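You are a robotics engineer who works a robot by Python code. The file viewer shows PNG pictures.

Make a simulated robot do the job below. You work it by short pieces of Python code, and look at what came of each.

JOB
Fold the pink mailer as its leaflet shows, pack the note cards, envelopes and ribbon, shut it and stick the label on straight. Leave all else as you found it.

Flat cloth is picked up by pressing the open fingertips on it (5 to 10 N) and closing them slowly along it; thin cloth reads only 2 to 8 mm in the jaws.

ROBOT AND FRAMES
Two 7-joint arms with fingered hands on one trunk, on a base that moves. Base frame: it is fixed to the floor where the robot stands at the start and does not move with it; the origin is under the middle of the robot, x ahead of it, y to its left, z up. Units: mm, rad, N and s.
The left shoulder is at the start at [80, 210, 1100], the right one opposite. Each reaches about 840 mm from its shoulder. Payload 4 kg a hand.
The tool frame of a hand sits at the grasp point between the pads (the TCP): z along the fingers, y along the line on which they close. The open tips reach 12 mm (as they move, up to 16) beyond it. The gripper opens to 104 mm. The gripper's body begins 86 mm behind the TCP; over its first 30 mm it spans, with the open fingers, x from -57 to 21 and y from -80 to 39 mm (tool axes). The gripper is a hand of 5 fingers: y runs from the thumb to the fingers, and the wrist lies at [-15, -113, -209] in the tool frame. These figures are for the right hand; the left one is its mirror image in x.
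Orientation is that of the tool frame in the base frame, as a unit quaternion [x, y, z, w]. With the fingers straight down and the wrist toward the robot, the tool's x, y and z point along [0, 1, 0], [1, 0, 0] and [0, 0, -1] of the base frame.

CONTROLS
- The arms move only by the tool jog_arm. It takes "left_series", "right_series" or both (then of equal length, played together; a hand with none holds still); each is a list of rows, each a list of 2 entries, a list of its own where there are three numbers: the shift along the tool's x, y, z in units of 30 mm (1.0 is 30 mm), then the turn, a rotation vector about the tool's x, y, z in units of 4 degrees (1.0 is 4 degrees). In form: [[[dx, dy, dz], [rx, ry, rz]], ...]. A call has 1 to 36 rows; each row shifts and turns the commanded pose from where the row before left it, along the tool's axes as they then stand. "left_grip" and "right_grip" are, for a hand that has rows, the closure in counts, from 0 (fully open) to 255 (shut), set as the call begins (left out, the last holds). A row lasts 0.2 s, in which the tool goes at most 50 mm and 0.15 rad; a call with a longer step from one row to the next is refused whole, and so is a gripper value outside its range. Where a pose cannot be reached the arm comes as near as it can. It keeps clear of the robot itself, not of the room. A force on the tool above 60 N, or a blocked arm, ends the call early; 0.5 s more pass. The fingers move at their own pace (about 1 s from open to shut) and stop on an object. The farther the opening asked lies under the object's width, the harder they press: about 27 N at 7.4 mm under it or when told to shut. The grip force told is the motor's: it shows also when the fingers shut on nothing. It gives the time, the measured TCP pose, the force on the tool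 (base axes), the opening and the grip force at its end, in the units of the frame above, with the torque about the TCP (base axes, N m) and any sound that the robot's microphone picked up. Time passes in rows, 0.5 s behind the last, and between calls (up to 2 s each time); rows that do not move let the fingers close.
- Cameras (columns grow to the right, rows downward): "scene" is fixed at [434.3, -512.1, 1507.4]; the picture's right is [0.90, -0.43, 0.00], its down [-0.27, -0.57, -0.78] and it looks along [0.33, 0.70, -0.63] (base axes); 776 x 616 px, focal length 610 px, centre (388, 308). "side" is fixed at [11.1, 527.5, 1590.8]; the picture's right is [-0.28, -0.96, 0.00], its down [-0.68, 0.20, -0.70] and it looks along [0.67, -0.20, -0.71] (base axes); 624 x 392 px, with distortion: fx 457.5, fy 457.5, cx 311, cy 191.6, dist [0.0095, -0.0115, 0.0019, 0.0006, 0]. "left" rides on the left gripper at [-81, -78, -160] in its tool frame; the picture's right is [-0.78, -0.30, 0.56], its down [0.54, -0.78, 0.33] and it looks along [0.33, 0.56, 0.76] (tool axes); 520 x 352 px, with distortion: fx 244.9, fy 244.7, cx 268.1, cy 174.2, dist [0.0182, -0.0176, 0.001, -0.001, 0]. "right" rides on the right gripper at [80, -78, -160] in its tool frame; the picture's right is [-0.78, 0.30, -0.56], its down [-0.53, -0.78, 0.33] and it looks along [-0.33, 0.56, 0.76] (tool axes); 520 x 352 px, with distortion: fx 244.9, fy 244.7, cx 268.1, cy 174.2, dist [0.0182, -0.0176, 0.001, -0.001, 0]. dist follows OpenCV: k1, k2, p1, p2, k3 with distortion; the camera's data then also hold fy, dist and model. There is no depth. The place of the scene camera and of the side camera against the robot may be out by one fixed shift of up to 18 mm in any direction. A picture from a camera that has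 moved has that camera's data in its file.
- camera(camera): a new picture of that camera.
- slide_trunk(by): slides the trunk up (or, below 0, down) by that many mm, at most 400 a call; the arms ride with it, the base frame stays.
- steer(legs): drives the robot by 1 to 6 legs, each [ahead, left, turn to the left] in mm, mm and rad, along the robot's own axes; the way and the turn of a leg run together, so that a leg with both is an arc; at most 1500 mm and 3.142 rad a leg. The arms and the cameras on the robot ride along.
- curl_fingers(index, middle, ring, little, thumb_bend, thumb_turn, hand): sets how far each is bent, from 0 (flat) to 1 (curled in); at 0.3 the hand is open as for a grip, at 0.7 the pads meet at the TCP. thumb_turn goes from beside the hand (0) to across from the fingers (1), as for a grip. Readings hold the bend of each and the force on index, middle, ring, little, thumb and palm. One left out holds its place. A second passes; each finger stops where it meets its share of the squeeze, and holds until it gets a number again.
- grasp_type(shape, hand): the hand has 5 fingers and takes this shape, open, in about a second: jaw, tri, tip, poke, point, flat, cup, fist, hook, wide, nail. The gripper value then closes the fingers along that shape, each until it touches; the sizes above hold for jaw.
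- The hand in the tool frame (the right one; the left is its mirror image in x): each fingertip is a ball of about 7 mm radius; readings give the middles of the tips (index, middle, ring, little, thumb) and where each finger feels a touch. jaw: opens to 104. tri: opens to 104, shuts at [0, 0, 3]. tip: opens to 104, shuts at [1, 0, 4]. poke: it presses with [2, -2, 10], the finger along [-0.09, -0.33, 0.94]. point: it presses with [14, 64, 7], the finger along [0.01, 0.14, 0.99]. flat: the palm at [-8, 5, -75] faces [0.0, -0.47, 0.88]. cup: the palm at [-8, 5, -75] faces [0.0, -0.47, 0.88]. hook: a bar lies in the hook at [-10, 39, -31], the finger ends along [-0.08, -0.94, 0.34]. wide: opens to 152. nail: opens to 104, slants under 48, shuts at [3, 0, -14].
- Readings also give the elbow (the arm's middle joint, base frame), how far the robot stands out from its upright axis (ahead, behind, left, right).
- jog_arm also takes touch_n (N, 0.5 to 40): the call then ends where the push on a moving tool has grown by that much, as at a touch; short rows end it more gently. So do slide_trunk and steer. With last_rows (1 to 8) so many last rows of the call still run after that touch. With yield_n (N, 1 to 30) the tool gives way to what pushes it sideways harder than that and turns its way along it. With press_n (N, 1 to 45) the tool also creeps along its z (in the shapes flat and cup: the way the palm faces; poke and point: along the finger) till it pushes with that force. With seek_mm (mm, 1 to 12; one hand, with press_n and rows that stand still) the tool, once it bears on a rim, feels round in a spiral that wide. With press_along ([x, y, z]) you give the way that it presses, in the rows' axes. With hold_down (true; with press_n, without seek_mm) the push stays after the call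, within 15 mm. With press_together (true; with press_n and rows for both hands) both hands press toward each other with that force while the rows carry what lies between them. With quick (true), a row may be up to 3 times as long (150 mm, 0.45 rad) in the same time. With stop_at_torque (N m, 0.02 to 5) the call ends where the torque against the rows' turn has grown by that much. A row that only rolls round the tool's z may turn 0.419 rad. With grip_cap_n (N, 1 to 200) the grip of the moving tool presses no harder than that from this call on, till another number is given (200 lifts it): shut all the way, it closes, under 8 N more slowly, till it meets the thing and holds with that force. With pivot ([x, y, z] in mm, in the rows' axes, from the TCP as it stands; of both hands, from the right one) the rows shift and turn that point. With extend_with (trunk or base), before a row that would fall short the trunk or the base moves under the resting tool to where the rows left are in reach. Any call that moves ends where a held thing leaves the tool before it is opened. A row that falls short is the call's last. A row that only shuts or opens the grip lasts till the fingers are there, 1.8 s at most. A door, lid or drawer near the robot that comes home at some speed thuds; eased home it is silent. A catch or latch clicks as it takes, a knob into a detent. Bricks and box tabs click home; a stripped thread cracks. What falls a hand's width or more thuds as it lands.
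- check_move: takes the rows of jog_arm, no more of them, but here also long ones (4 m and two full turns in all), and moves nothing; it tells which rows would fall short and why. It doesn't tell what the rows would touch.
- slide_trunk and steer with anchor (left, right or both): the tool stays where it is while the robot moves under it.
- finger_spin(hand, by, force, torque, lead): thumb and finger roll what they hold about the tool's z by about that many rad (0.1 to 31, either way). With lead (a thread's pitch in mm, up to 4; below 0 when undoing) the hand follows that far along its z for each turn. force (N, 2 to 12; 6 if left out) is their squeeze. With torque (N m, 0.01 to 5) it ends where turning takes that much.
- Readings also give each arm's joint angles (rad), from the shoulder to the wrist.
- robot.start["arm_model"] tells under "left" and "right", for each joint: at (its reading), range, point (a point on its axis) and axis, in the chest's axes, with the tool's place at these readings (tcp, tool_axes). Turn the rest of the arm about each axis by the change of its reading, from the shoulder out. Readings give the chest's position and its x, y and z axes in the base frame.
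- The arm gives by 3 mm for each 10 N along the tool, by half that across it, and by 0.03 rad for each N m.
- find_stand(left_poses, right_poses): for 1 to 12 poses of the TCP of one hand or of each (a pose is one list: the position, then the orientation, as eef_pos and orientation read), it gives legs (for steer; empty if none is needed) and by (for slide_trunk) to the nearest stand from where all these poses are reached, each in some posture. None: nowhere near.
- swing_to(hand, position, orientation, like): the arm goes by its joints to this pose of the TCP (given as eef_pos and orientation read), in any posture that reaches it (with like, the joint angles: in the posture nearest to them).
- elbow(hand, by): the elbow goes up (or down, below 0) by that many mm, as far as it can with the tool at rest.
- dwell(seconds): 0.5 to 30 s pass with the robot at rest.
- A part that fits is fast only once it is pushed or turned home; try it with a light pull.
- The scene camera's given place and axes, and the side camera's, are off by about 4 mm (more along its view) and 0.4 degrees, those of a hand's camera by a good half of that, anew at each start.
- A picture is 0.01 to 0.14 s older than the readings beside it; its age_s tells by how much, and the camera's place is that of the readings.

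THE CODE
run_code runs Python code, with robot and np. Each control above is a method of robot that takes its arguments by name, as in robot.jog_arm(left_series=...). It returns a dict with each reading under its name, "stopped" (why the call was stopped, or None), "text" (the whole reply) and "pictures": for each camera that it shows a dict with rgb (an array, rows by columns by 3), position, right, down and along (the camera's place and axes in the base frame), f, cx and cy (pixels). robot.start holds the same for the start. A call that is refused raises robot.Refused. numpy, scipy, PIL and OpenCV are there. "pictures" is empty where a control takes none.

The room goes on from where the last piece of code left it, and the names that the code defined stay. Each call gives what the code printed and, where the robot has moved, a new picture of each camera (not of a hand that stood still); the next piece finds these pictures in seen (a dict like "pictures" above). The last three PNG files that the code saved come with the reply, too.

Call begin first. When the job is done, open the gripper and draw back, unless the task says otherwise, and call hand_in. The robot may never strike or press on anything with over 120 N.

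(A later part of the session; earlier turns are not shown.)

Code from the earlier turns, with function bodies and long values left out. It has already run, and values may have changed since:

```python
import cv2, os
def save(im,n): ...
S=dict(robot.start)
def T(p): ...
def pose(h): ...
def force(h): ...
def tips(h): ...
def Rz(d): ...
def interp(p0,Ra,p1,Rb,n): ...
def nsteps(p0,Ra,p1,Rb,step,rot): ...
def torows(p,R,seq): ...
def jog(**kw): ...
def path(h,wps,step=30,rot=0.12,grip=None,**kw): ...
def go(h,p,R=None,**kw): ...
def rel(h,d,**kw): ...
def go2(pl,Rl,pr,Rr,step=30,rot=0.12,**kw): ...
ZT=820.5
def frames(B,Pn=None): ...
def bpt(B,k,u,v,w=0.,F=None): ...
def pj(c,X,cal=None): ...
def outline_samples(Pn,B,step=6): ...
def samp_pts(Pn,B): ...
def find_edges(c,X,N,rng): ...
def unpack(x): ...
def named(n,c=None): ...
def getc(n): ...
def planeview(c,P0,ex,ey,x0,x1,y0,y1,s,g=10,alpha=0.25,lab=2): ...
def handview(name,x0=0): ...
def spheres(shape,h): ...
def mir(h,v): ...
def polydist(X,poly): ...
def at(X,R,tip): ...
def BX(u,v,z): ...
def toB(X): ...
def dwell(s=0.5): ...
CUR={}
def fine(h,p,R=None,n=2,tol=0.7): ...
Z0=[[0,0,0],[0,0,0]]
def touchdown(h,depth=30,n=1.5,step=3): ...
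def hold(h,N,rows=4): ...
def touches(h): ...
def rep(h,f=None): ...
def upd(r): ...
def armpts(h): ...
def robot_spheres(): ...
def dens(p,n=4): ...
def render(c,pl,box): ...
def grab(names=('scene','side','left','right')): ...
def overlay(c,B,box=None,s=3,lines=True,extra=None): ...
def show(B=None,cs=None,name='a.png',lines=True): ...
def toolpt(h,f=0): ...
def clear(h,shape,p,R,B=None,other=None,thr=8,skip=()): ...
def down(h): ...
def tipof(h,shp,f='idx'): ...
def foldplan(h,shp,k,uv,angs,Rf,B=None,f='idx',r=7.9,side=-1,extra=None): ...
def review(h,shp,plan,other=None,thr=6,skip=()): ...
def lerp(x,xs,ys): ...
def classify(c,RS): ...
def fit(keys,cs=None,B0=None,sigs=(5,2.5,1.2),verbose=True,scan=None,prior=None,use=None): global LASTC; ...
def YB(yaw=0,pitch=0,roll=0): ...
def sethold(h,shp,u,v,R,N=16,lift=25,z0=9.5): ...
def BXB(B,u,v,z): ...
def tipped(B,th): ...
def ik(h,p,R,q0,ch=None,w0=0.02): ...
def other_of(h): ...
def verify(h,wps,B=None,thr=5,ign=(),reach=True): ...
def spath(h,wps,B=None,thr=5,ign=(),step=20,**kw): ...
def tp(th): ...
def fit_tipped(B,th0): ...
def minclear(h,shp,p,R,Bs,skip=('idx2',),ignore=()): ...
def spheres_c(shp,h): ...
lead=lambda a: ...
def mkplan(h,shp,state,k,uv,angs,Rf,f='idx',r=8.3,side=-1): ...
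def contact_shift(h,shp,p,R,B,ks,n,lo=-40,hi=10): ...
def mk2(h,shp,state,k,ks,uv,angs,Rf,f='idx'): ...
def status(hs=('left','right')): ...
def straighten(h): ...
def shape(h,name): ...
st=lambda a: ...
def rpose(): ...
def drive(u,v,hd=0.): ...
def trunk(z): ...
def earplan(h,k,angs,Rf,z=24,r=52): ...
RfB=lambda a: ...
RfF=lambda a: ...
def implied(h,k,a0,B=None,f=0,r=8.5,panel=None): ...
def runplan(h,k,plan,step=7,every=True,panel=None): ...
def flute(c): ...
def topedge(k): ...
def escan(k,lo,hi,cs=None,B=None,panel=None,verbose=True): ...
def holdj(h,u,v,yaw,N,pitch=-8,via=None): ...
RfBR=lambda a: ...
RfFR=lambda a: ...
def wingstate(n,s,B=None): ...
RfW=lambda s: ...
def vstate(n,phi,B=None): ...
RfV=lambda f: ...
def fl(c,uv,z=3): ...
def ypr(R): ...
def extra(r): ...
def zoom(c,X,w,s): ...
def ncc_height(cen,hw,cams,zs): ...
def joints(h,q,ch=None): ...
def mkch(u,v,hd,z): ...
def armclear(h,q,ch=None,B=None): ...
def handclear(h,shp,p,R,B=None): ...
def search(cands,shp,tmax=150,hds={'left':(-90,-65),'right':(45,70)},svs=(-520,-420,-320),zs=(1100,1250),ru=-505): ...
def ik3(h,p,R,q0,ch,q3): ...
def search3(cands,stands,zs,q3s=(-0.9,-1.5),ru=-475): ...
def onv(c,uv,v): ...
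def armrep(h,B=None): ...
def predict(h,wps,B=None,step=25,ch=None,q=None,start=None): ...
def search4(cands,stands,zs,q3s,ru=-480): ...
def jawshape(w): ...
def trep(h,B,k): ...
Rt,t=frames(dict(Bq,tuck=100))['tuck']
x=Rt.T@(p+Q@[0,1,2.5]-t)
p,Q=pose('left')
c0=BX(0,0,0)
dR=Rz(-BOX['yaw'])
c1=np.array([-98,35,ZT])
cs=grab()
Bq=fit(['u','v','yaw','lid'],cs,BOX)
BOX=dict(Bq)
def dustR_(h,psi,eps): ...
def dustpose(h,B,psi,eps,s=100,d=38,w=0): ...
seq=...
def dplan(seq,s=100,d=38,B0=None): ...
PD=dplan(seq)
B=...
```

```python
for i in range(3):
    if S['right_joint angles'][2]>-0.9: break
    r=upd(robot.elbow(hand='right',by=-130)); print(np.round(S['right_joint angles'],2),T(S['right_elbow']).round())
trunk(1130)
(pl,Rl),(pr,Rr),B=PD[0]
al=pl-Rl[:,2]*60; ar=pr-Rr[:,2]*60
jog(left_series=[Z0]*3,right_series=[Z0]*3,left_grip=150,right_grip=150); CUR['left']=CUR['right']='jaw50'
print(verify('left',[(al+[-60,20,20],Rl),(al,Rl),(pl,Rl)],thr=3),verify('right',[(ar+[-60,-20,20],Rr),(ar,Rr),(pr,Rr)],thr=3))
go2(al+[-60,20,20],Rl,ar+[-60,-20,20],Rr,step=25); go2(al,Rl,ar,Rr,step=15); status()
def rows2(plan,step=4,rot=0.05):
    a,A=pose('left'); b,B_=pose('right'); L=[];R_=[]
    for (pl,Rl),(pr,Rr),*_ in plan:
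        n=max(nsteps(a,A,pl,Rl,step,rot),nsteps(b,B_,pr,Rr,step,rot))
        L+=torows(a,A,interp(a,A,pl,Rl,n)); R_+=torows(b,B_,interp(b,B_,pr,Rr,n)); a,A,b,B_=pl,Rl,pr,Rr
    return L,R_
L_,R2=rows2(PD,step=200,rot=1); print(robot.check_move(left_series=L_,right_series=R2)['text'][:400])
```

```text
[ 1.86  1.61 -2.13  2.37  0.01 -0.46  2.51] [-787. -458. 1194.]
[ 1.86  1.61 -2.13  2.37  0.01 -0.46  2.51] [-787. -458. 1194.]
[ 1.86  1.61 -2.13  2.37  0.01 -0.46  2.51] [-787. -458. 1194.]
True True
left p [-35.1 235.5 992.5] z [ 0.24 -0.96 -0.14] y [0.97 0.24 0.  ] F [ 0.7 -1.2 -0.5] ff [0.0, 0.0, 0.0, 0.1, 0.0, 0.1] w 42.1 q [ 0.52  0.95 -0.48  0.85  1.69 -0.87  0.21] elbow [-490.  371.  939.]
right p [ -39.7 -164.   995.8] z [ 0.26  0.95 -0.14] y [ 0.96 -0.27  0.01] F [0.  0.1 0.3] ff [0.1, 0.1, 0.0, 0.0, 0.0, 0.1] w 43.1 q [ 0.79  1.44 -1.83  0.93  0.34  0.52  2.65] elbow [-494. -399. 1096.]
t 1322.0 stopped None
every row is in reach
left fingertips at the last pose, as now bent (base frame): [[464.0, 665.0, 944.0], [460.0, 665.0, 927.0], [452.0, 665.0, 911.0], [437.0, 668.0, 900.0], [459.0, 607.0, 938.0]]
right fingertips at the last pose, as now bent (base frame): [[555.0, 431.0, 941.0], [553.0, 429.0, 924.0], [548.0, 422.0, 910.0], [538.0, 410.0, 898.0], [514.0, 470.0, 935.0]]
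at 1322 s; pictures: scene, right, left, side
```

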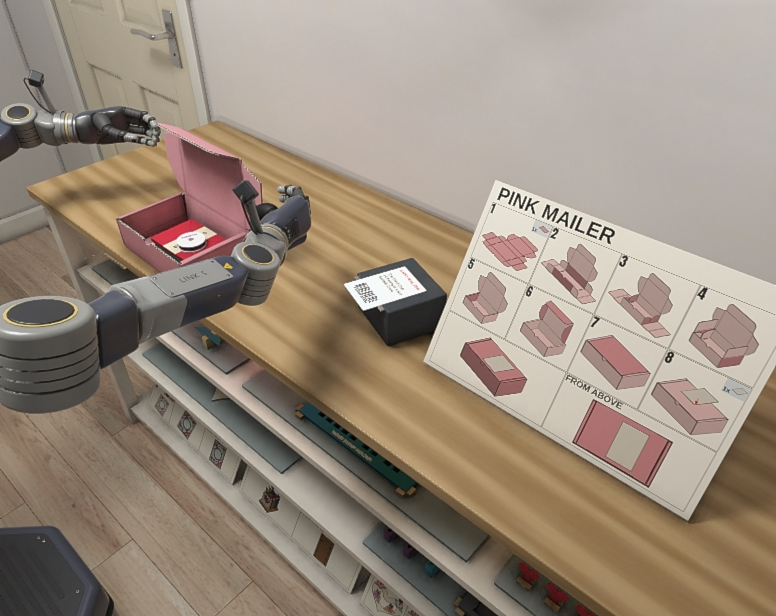

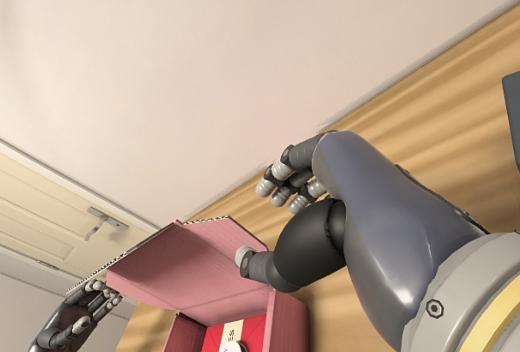

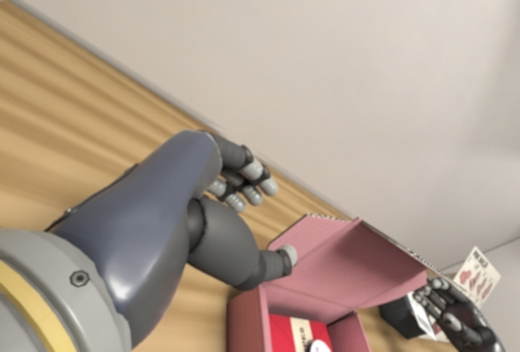

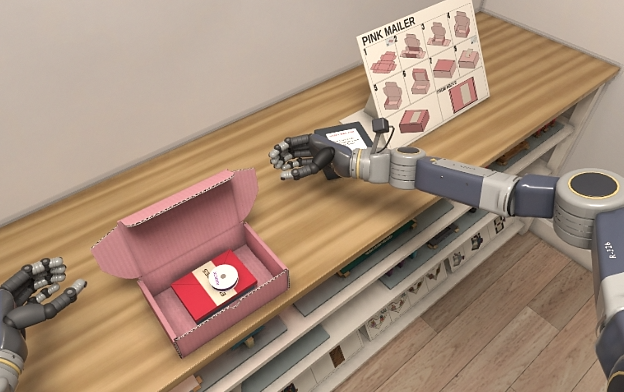

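```python
go2(pl,Rl,pr,Rr,step=10); go2(pl,Rl,pr,Rr,step=10)
trep('left',B,'dustL'); trep('right',B,'dustR')
jog(left_series=[Z0]*6,right_series=[Z0]*6,left_grip=255,right_grip=255,grip_cap_n=20); CUR['left']=CUR['right']='jaw3'
trep('left',B,'dustL'); trep('right',B,'dustR')
for (pl,Rl),(pr,Rr),B in PD[1:5]:
    go2(pl,Rl,pr,Rr,step=3,rot=0.035); print(B['dustL']); trep('left',B,'dustL'); trep('right',B,'dustR')
cs=grab(); Bq=fit(['u','v','yaw','lid','dustL','dustR'],cs,B,scan={'dustL':np.arange(0,90,6.),'dustR':np.arange(0,90,6.)}); escan('dustL',0,100,cs,Bq); escan('dustR',0,100,cs,Bq); show(Bq,cs,'a.png')
```

```text
[[244.0, 143.0, -26.0], [227.0, 146.0, -27.0], [234.0, 130.0, 30.0]] F [-0.  -0.3  0. ] ff [0.0, 0.0, 0.1, 0.0, 0.0, 0.0] w 42.1
[[242.0, -147.0, -26.0], [225.0, -149.0, -27.0], [232.0, -133.0, 28.0]] F [-0.2 -1.1 -0.1] ff [0.0, 0.0, 0.0, 0.0, 0.0, 0.0] w 43.1
[[243.0, 135.0, -2.0], [225.0, 139.0, -2.0], [236.0, 135.0, 11.0]] F [ 0.  -2.3  0.3] ff [12.5, 3.5, 2.4, 0.0, 19.0, 0.0] w 0.0
[[242.0, -139.0, -2.0], [225.0, -141.0, -1.0], [236.0, -139.0, 10.0]] F [ 0.5  1.4 -0.7] ff [10.5, 5.1, 2.3, 0.0, 17.9, 0.0] w 0.0
12
[[245.0, 141.0, -1.0], [225.0, 143.0, -2.0], [237.0, 139.0, 11.0]] F [-0.4 -1.9 -0.2] ff [12.9, 3.0, 3.5, 0.1, 19.9, 0.0] w 0.0
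[[243.0, -138.0, -4.0], [224.0, -141.0, -3.0], [237.0, -138.0, 9.0]] F [0.1 2.6 0.7] ff [10.3, 5.0, 3.3, 0.1, 18.8, 0.0] w 0.0
25
[[240.0, 141.0, -4.0], [224.0, 143.0, -3.0], [235.0, 141.0, 9.0]] F [-1.   1.4  3.8] ff [12.5, 3.0, 4.0, 0.0, 19.3, 0.0] w 0.0
[[238.0, -141.0, -3.0], [225.0, -142.0, -2.0], [236.0, -141.0, 9.0]] F [ 0.9 -1.2 -0.6] ff [10.3, 6.0, 3.5, 1.3, 18.7, 0.0] w 0.0
40
[[240.0, 138.0, -6.0], [224.0, 140.0, -6.0], [235.0, 139.0, 6.0]] F [1.3 5.  5.8] ff [11.8, 3.5, 5.7, 0.2, 18.2, 0.1] w 0.0
[[239.0, -142.0, -4.0], [227.0, -142.0, -5.0], [235.0, -142.0, 8.0]] F [-1.3 -6.   2.1] ff [13.0, 6.7, 3.3, 3.0, 19.3, 0.0] w 0.0
55
[[242.0, 141.0, -3.0], [226.0, 142.0, -3.0], [236.0, 143.0, 10.0]] F [0.5 5.2 3. ] ff [14.2, 3.6, 4.8, 0.0, 18.3, 0.0] w 0.0
[[238.0, -141.0, -4.0], [227.0, -141.0, -4.0], [235.0, -142.0, 8.0]] F [-1.4 -4.9  2.2] ff [12.5, 7.2, 2.8, 1.5, 18.4, 0.0] w 0.0
{'u': -114.2, 'v': 35.9, 'yaw': -1.2, 'z': 821.5, 'front': 89.0, 'back': 90.0, 'lid': -6.5, 'tuck': 66.0, 'dustL': 57.2, 'earFL': 89.0, 'earBL': 89.0, 'sideL': 90.0, 'spineL': 90.0, 'innerL': 90.0, 'dustR': 54.1, 'earFR': 89.0, 'earBR': 89.0, 'sideR': 90.0, 'spineR': 90.0, 'innerR': 90.0}
dustL 54.0 {'scene': (62.5, 1.8), 'side': (52.0, 3.3), 'left': (55.0, 3.1), 'right': (0.0, 0.0)}
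dustR 50.5 {'scene': (31.0, 2.6), 'side': (44.5, 1.9), 'left': (0.0, 0.0), 'right': (51.5, 6.2)}
at 1335 s; pictures: scene, right, left, side, a.png
```

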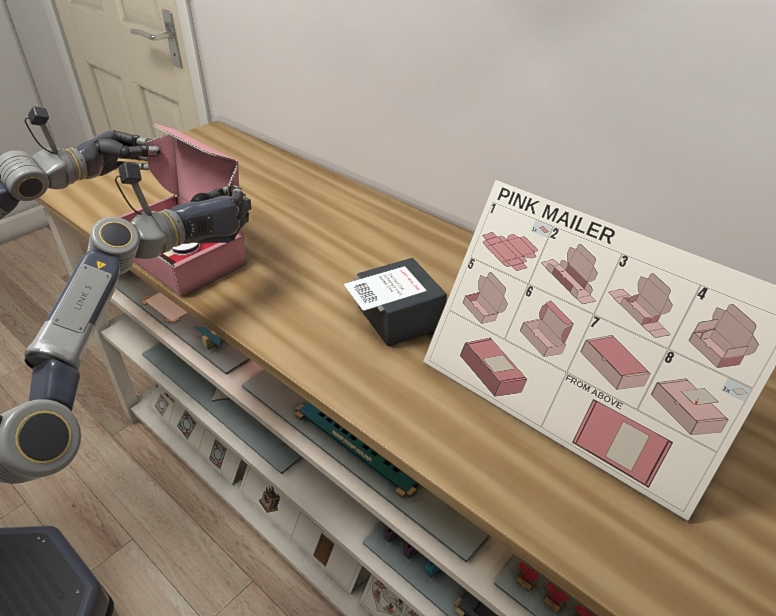

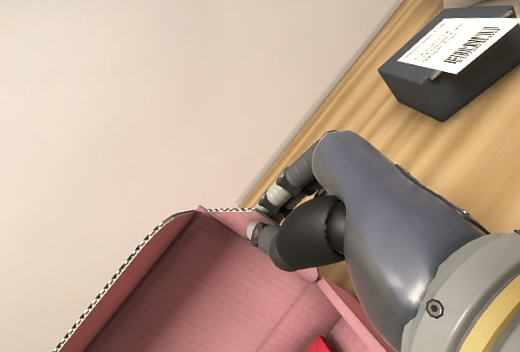

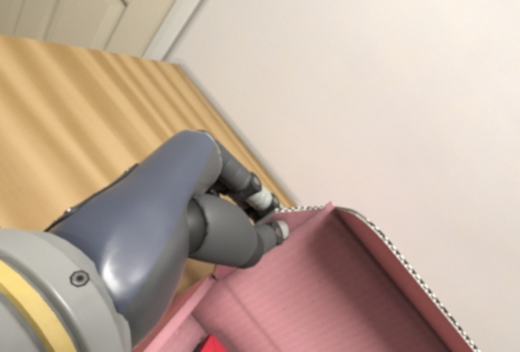

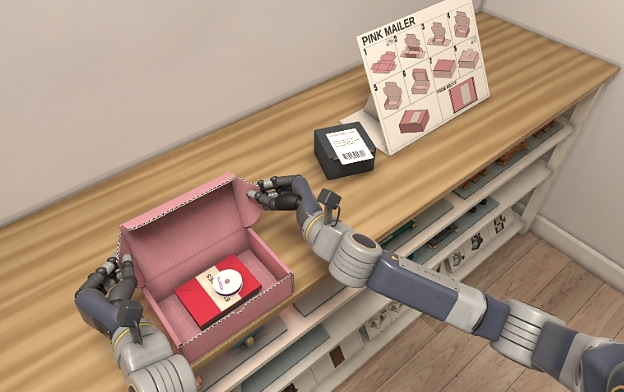

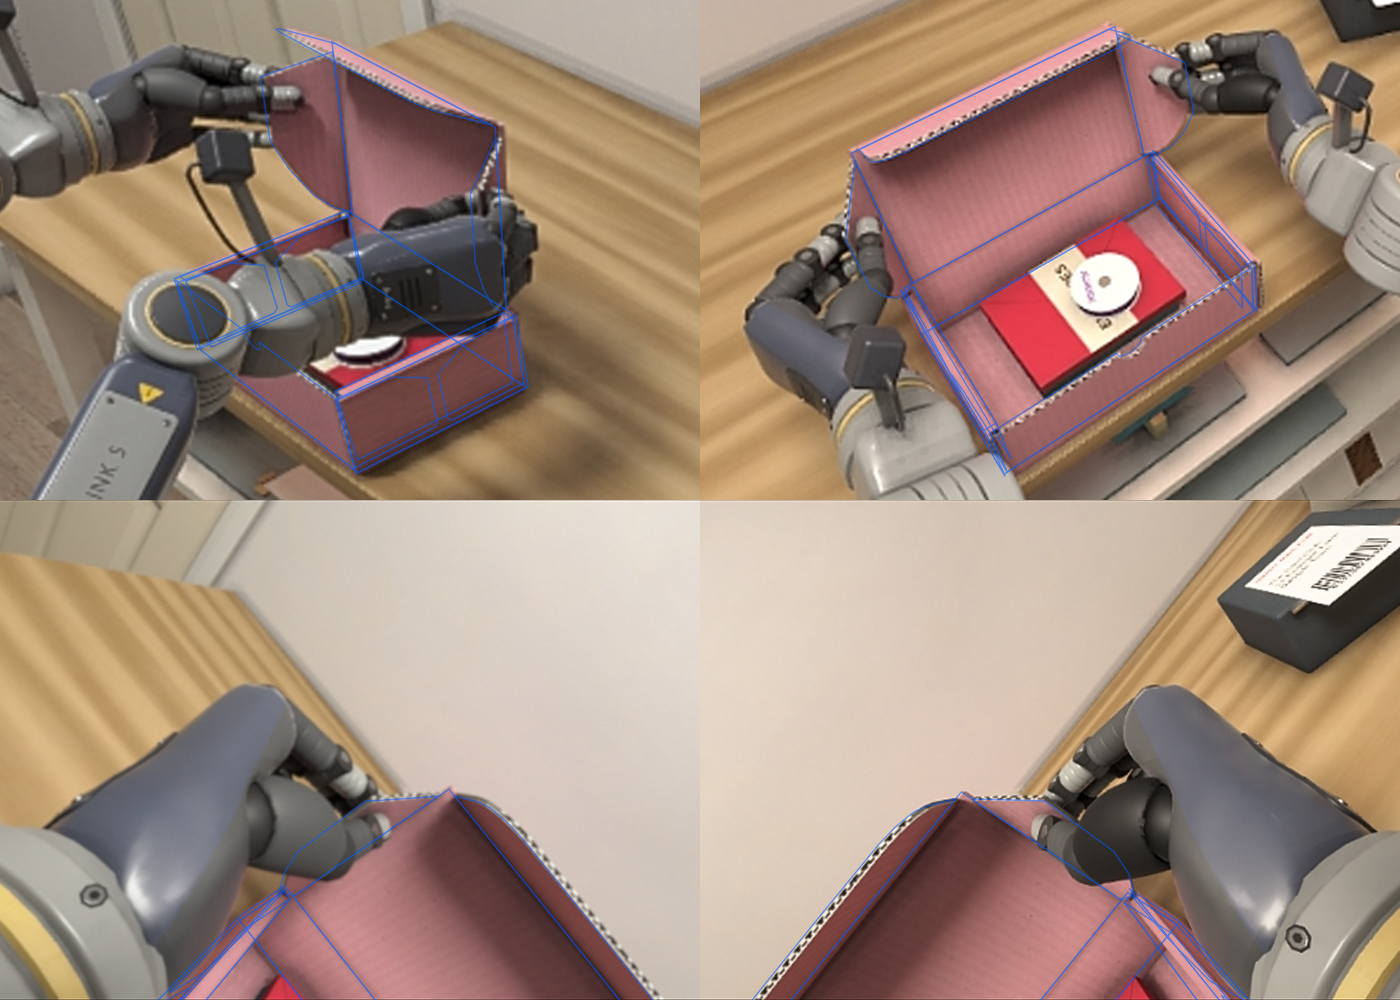

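```python
Bq.update(dustL=55.5,dustR=52.5)
def pinchloc(h,B,k):
    Rt,t=frames(B)[k]; p,Q=pose(h); return Rt.T@(p+Q@[0,1,2.5]-t)
xl=pinchloc('left',Bq,'dustL'); xr=pinchloc('right',Bq,'dustR'); print(xl.round(1),xr.round(1)); trep('left',Bq,'dustL'); trep('right',Bq,'dustR')
def dplan2(seq,B0):
    out=[]
    for th,lam,psi,u in seq:
        B=dict(B0,dustL=th,dustR=th,lid=lam,u=u); eps=lerp(lam,[0,40],[8,14]); Rl=dustR_('left',psi,eps); Rr=dustR_('right',psi,eps)
        out.append(((at(bpt(B,'dustL',*xl),Rl,[0,1,2.5]),Rl),(at(bpt(B,'dustR',*xr),Rr,[0,1,2.5]),Rr),B))
    return out
PD2=dplan2([(68,-5,59,-110),(80,-3,63,-105),(91,-1,66,-100)],Bq)
for (pl,Rl),(pr,Rr),B in PD2:
    go2(pl,Rl,pr,Rr,step=3,rot=0.035); print(B['dustL']); trep('left',B,'dustL'); trep('right',B,'dustR')
cs=grab(); Bq=fit(['u','v','yaw','lid','dustL','dustR'],cs,B); escan('dustL',60,120,cs,Bq); escan('dustR',60,120,cs,Bq); show(Bq,cs,'a.png')
```

```text
[236.  136.1  -5.3] [ 236.  -134.7   -4.9]
[[242.0, 134.0, -7.0], [225.0, 135.0, -8.0], [235.0, 136.0, 5.0]] F [0.5 5.2 3. ] ff [14.2, 3.6, 4.8, 0.0, 18.3, 0.0] w 0.0
[[238.0, -134.0, -8.0], [226.0, -134.0, -8.0], [234.0, -135.0, 4.0]] F [-1.4 -4.9  2.2] ff [12.5, 7.2, 2.8, 1.5, 18.4, 0.0] w 0.0
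68
[[242.0, 135.0, -6.0], [224.0, 135.0, -7.0], [235.0, 137.0, 5.0]] F [-0.   5.7  2.9] ff [17.4, 4.1, 2.8, 0.0, 19.3, 0.0] w 0.0
[[238.0, -133.0, -8.0], [225.0, -132.0, -7.0], [234.0, -136.0, 5.0]] F [-1.2 -4.5  4.9] ff [12.7, 7.6, 2.8, 0.1, 18.1, 0.1] w 0.0
80
[[242.0, 134.0, -8.0], [225.0, 135.0, -9.0], [236.0, 138.0, 3.0]] F [0.1 5.9 0.8] ff [19.2, 4.9, 1.2, 0.1, 19.2, 0.0] w 0.0
[[239.0, -135.0, -7.0], [228.0, -134.0, -7.0], [236.0, -139.0, 4.0]] F [-1.4 -4.9  2.7] ff [13.6, 8.6, 2.4, 0.0, 18.7, 0.0] w 0.0
91
[[243.0, 135.0, -8.0], [226.0, 135.0, -9.0], [236.0, 141.0, 3.0]] F [-0.3  7.7  0.6] ff [21.4, 5.5, 0.8, 0.1, 19.9, 0.0] w 0.0
[[241.0, -132.0, -9.0], [223.0, -133.0, -9.0], [236.0, -139.0, 3.0]] F [-1.2 -7.5  3. ] ff [10.0, 11.1, 3.0, 0.0, 16.9, 0.0] w 0.0
{'u': -106.8, 'v': 31.9, 'yaw': -0.6, 'z': 821.5, 'front': 89.0, 'back': 90.0, 'lid': -4.0, 'tuck': 66.0, 'dustL': 88.5, 'earFL': 89.0, 'earBL': 89.0, 'sideL': 90.0, 'spineL': 90.0, 'innerL': 90.0, 'dustR': 97.1, 'earFR': 89.0, 'earBR': 89.0, 'sideR': 90.0, 'spineR': 90.0, 'innerR': 90.0}
dustL 61.5 {'scene': (81.5, 1.1), 'side': (61.5, 5.2), 'left': (83.0, 2.1), 'right': (60.0, 0.0)}
dustR 92.5 {'scene': (88.0, 2.2), 'side': (60.5, 1.2), 'left': (60.0, 0.0), 'right': (99.0, 4.4)}
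at 1338 s; pictures: scene, right, left, side, a.png
```

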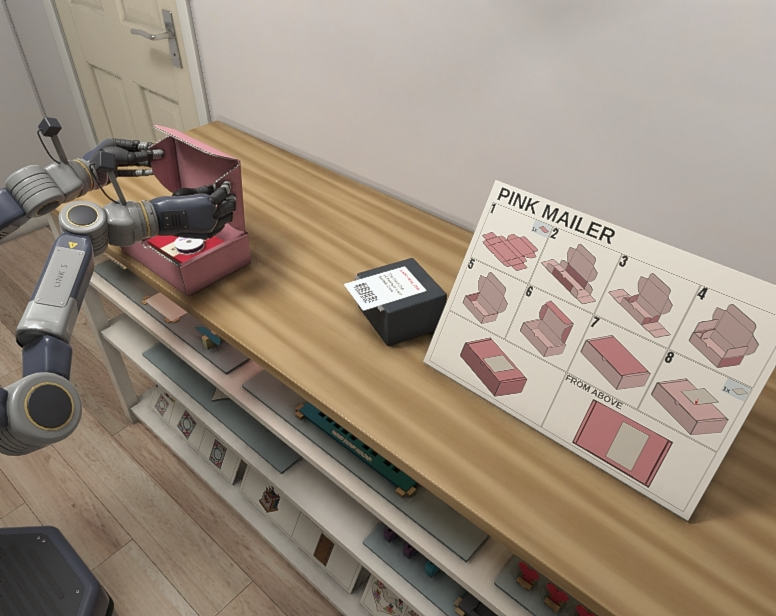

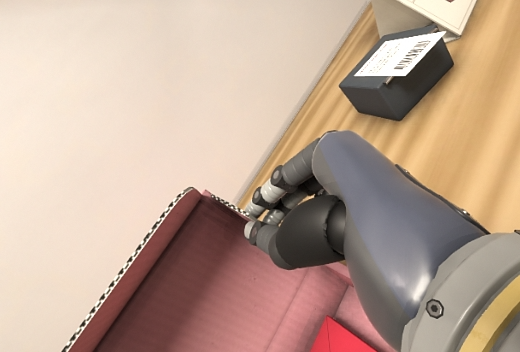

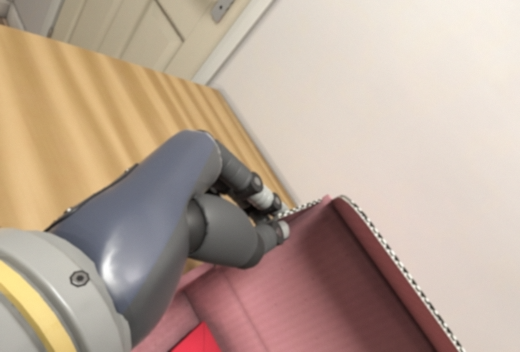

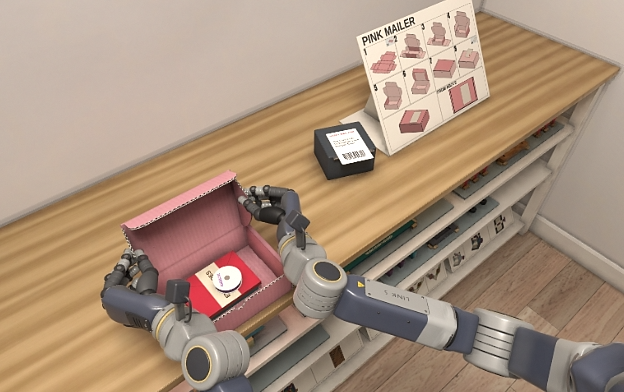

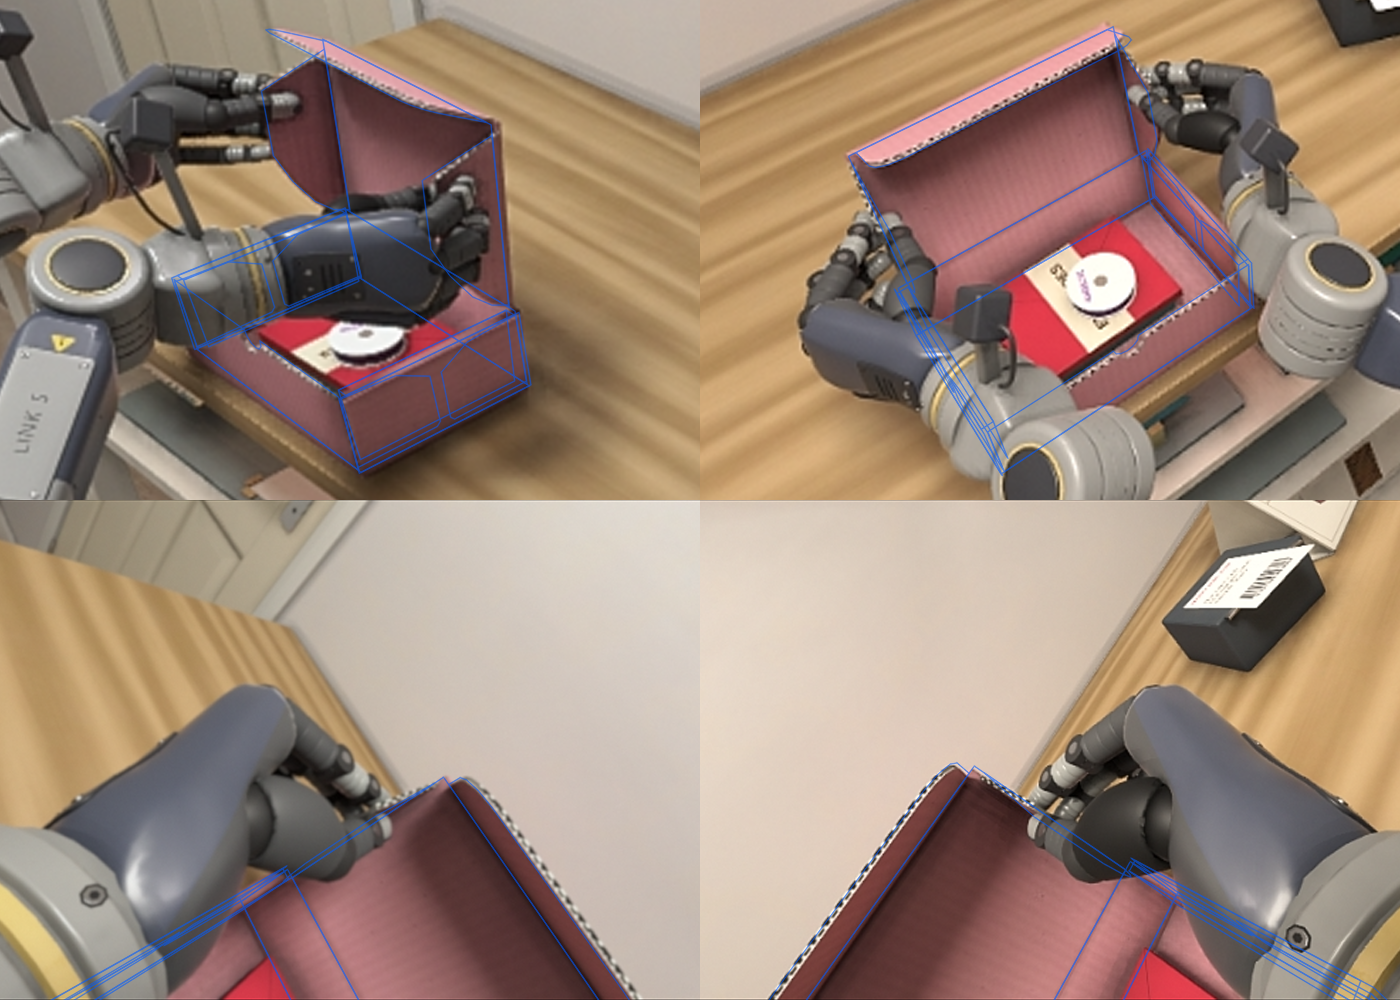

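```python
BOX=dict(Bq)
def flapang(B):
    out=[]
    for h,sg in(('left',1),('right',-1)):
        x=tips(h); m=((x[0]+x[1])/2+x[4])/2; Rt,t=frames(B)['lid']; y=Rt.T@(m-t); out.append((round(float(np.degrees(np.arctan2(y[2],sg*y[1]-102.5))),1),y.round(1).tolist()))
    return out
print(flapang(Bq))
def crp(c,X,w,h,s):
    uv=pj(c,X)[0]; M=np.float32([[s,0,-(uv[0]-w)*s],[0,s,-(uv[1]-h)*s]]); return cv2.warpAffine(c['rgb'],M,(int(2*w*s),int(2*h*s)),flags=cv2.INTER_CUBIC)
save(np.vstack([np.hstack([crp(cs[2],BX(55,103,75),60,45,5),crp(cs[3],BX(55,-103,75),60,45,5)]),np.hstack([crp(cs[0],BX(55,103,85),30,22.5,10),crp(cs[1],BX(55,-103,85),30,22.5,10)])]),'a.png')
```

```text
[(79.7, [233.9, 108.4, 32.5]), (92.0, [232.6, -101.3, 32.7])]
at 1338 s; pictures: a.png
```

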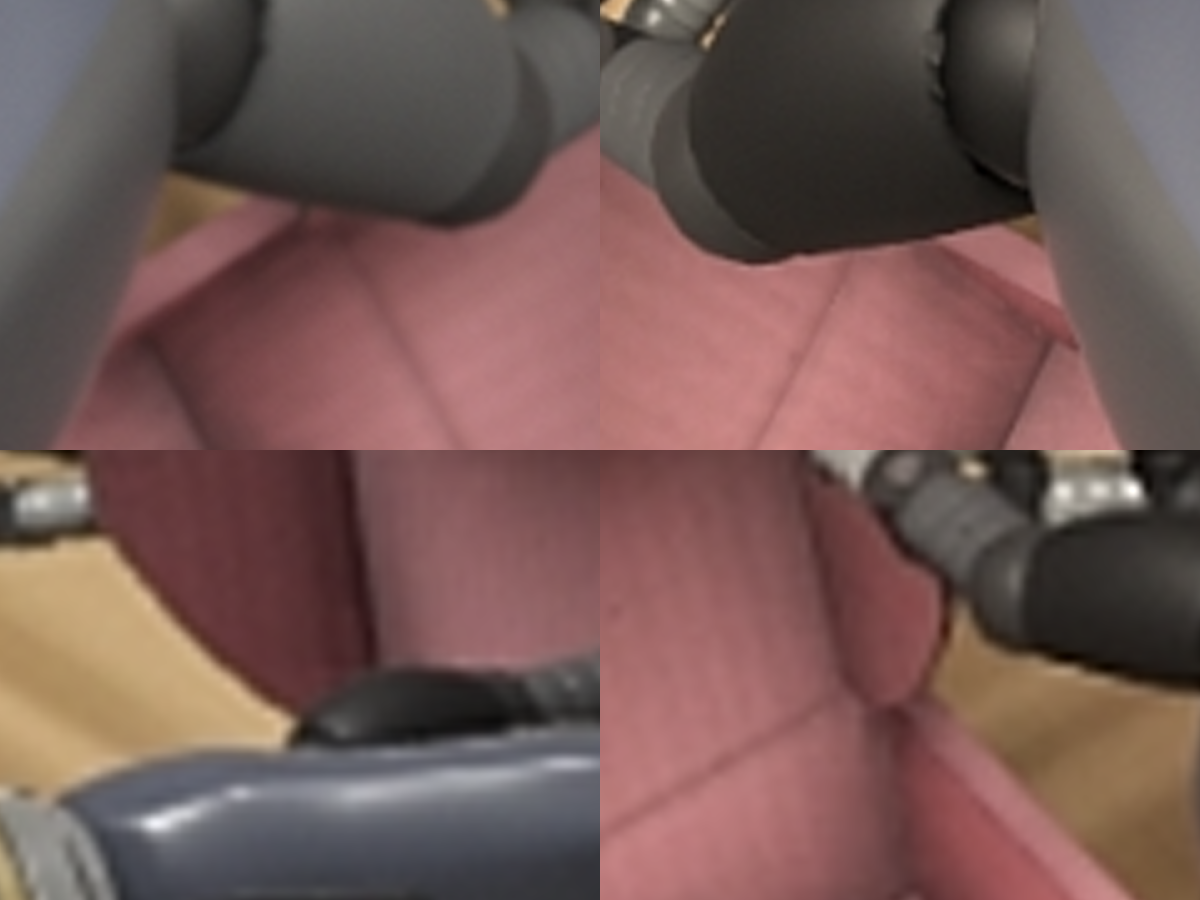

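```python
pl,Rl=pose('left'); pr,Rr=pose('right')
go2(pl+[0,0,-1],Rl,pr+[0,0,-1],Rr,step=3); print(force('left').round(1),force('right').round(1))
go2(pl+[0,-8,-1],Rl,pr+[0,0,-1],Rr,step=1.5); print(force('left').round(1),force('right').round(1),pose('left')[0].round(1),pl.round(1),pose('right')[0].round(1),pr.round(1))
cs=grab(); Bq=fit(['u','v','yaw','lid'],cs,dict(BOX,dustL=90,dustR=93)); print(flapang(Bq)); escan('dustL',75,120,cs,Bq); escan('dustR',75,120,cs,Bq); show(Bq,cs,'a.png')
```

```text
[0.  7.4 1.9] [-0.5 -6.3  5. ]
[-0.7 11.7  4.1] [-0.6 -7.3  5.6] [-60.2 138.6 986.8] [-61.9 143.2 986.7] [-65.  -73.  984.7] [-64.8 -72.6 985.2]
{'u': -105.5, 'v': 32.2, 'yaw': -1.0, 'z': 821.5, 'front': 89.0, 'back': 90.0, 'lid': -3.4, 'tuck': 66.0, 'dustL': 90.0, 'earFL': 89.0, 'earBL': 89.0, 'sideL': 90.0, 'spineL': 90.0, 'innerL': 90.0, 'dustR': 93.0, 'earFR': 89.0, 'earBR': 89.0, 'sideR': 90.0, 'spineR': 90.0, 'innerR': 90.0}
[(87.0, [233.9, 104.2, 31.2]), (91.1, [232.3, -101.9, 32.7])]
dustL 75.0 {'scene': (85.0, 1.0), 'side': (75.0, 4.5), 'left': (88.0, 1.5), 'right': (75.0, 0.0)}
dustR 91.0 {'scene': (88.0, 2.2), 'side': (76.5, 1.5), 'left': (75.0, 0.0), 'right': (91.0, 1.8)}
at 1340 s; pictures: scene, left, side, a.png
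```

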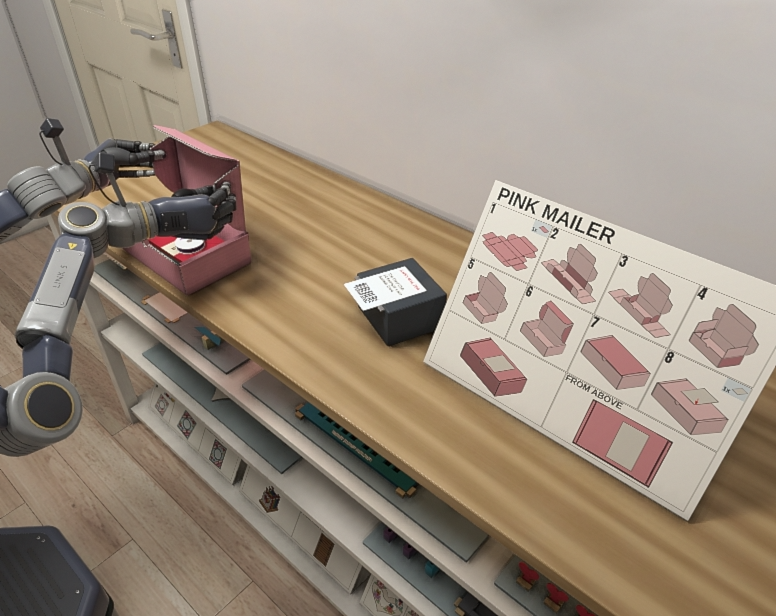

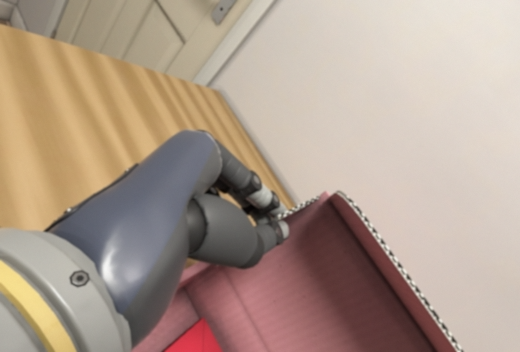

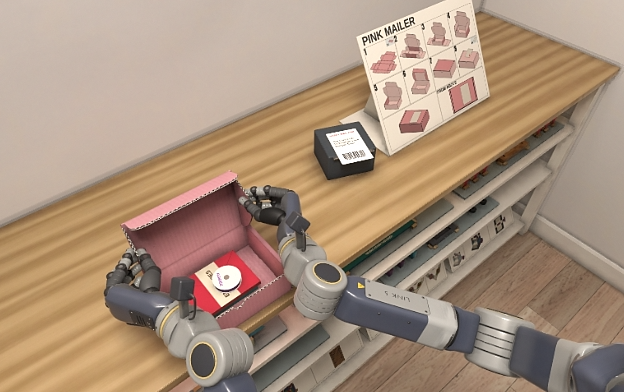

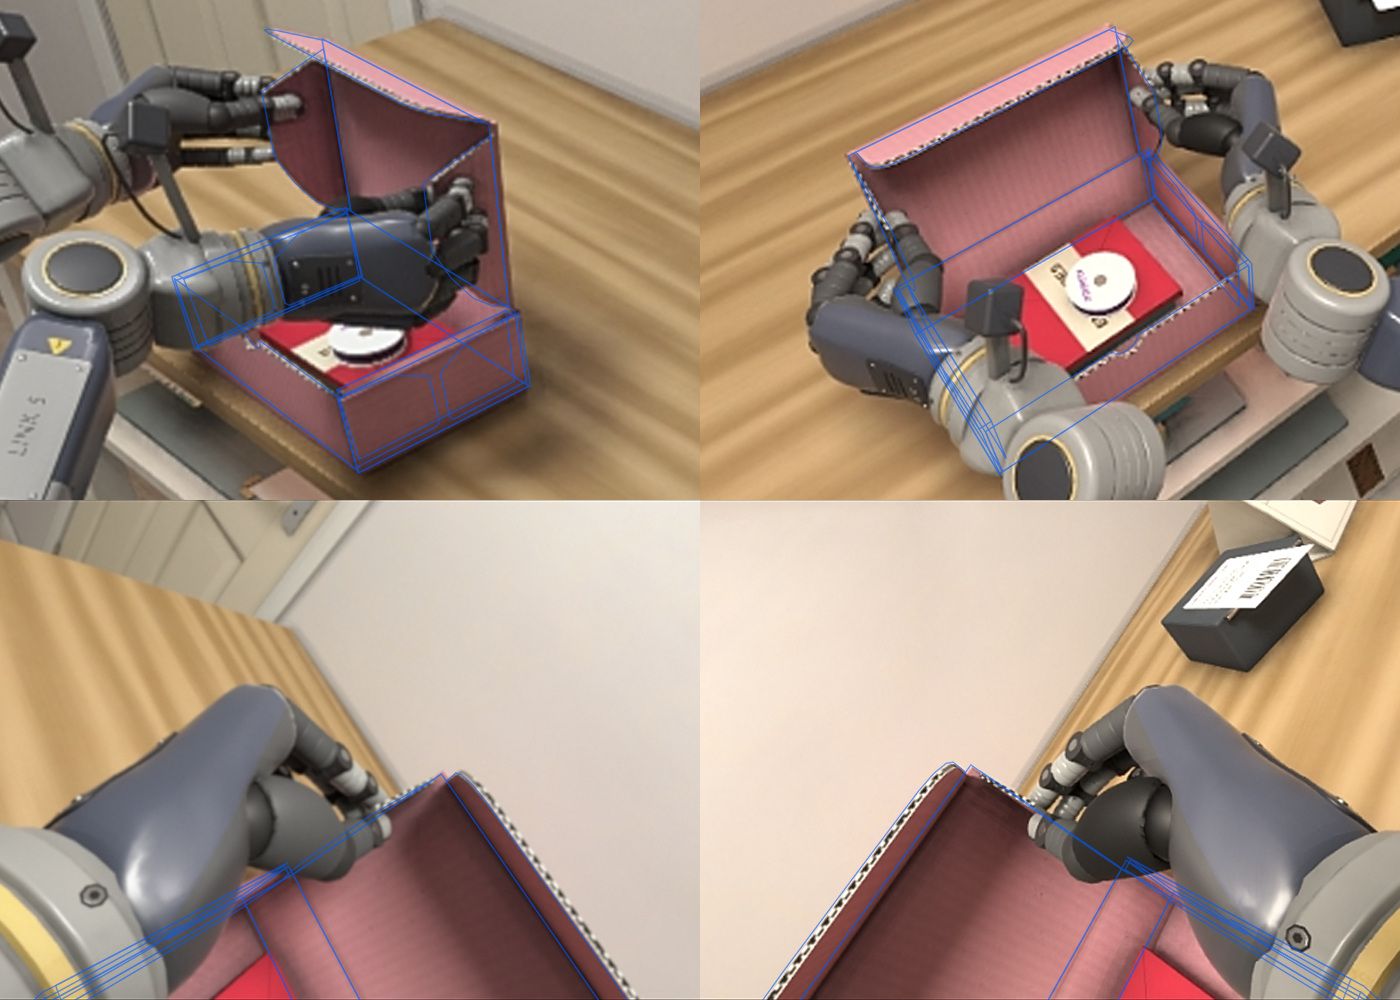

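```python
Bq.update(dustL=87,dustR=91); BOX=dict(Bq)
xl=pinchloc('left',Bq,'dustL'); xr=pinchloc('right',Bq,'dustR'); print(xl.round(1),xr.round(1))
PD3=dplan2([(93,4,66,-104),(93,12,66,-102),(93,19,66,-101),(93,24,66,-100),(93,29,66,-100)],Bq)
for (pl,Rl),(pr,Rr),B in PD3:
    go2(pl,Rl,pr,Rr,step=3,rot=0.035); print(B['lid'],force('left').round(1),force('right').round(1),flapang(B))
cs=grab(); Bq=fit(['u','v','yaw','lid'],cs,B); print(flapang(Bq)); show(Bq,cs,'a.png')
save(np.vstack([np.hstack([crp(cs[2],BX(55,103,75),60,45,5),crp(cs[3],BX(55,-103,75),60,45,5)]),np.hstack([crp(cs[0],BX(45,103,75),30,22.5,10),crp(cs[1],BX(45,-103,75),30,22.5,10)])]),'b.png')
```

```text
[235.  134.2  -2.9] [ 232.8 -135.1   -2.6]
4 [-0.2 12.   6.2] [ 1.9 -8.3  6.2] [(90.5, [235.5, 102.2, 32.0]), (92.4, [232.1, -101.2, 32.1])]
12 [-0.1 15.1  9.1] [-0.9 -7.7  6.8] [(91.4, [234.4, 101.7, 32.4]), (91.0, [234.0, -101.9, 34.9])]
19 [ 1.9 12.   8.8] [-4.3 -8.6  9.6] [(92.8, [235.1, 100.8, 35.0]), (92.0, [232.6, -101.4, 32.4])]
24 [-2.9 11.7  7.9] [ 0.2 -7.7  9.5] [(93.7, [232.2, 100.3, 33.5]), (94.1, [229.8, -100.2, 32.0])]
29 [-1.4  9.4  4.1] [-1.8 -7.8  8.8] [(90.9, [232.5, 102.0, 31.3]), (94.1, [232.4, -100.0, 35.5])]
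{'u': -103.7, 'v': 30.4, 'yaw': -2.6, 'z': 821.5, 'front': 89.0, 'back': 90.0, 'lid': 25.1, 'tuck': 66.0, 'dustL': 93.0, 'earFL': 89.0, 'earBL': 89.0, 'sideL': 90.0, 'spineL': 90.0, 'innerL': 90.0, 'dustR': 93.0, 'earFR': 89.0, 'earBR': 89.0, 'sideR': 90.0, 'spineR': 90.0, 'innerR': 90.0}
[(87.9, [229.7, 103.8, 37.2]), (96.9, [227.0, -98.1, 36.2])]
at 1347 s; pictures: scene, right, left, side, a.png, b.png
```

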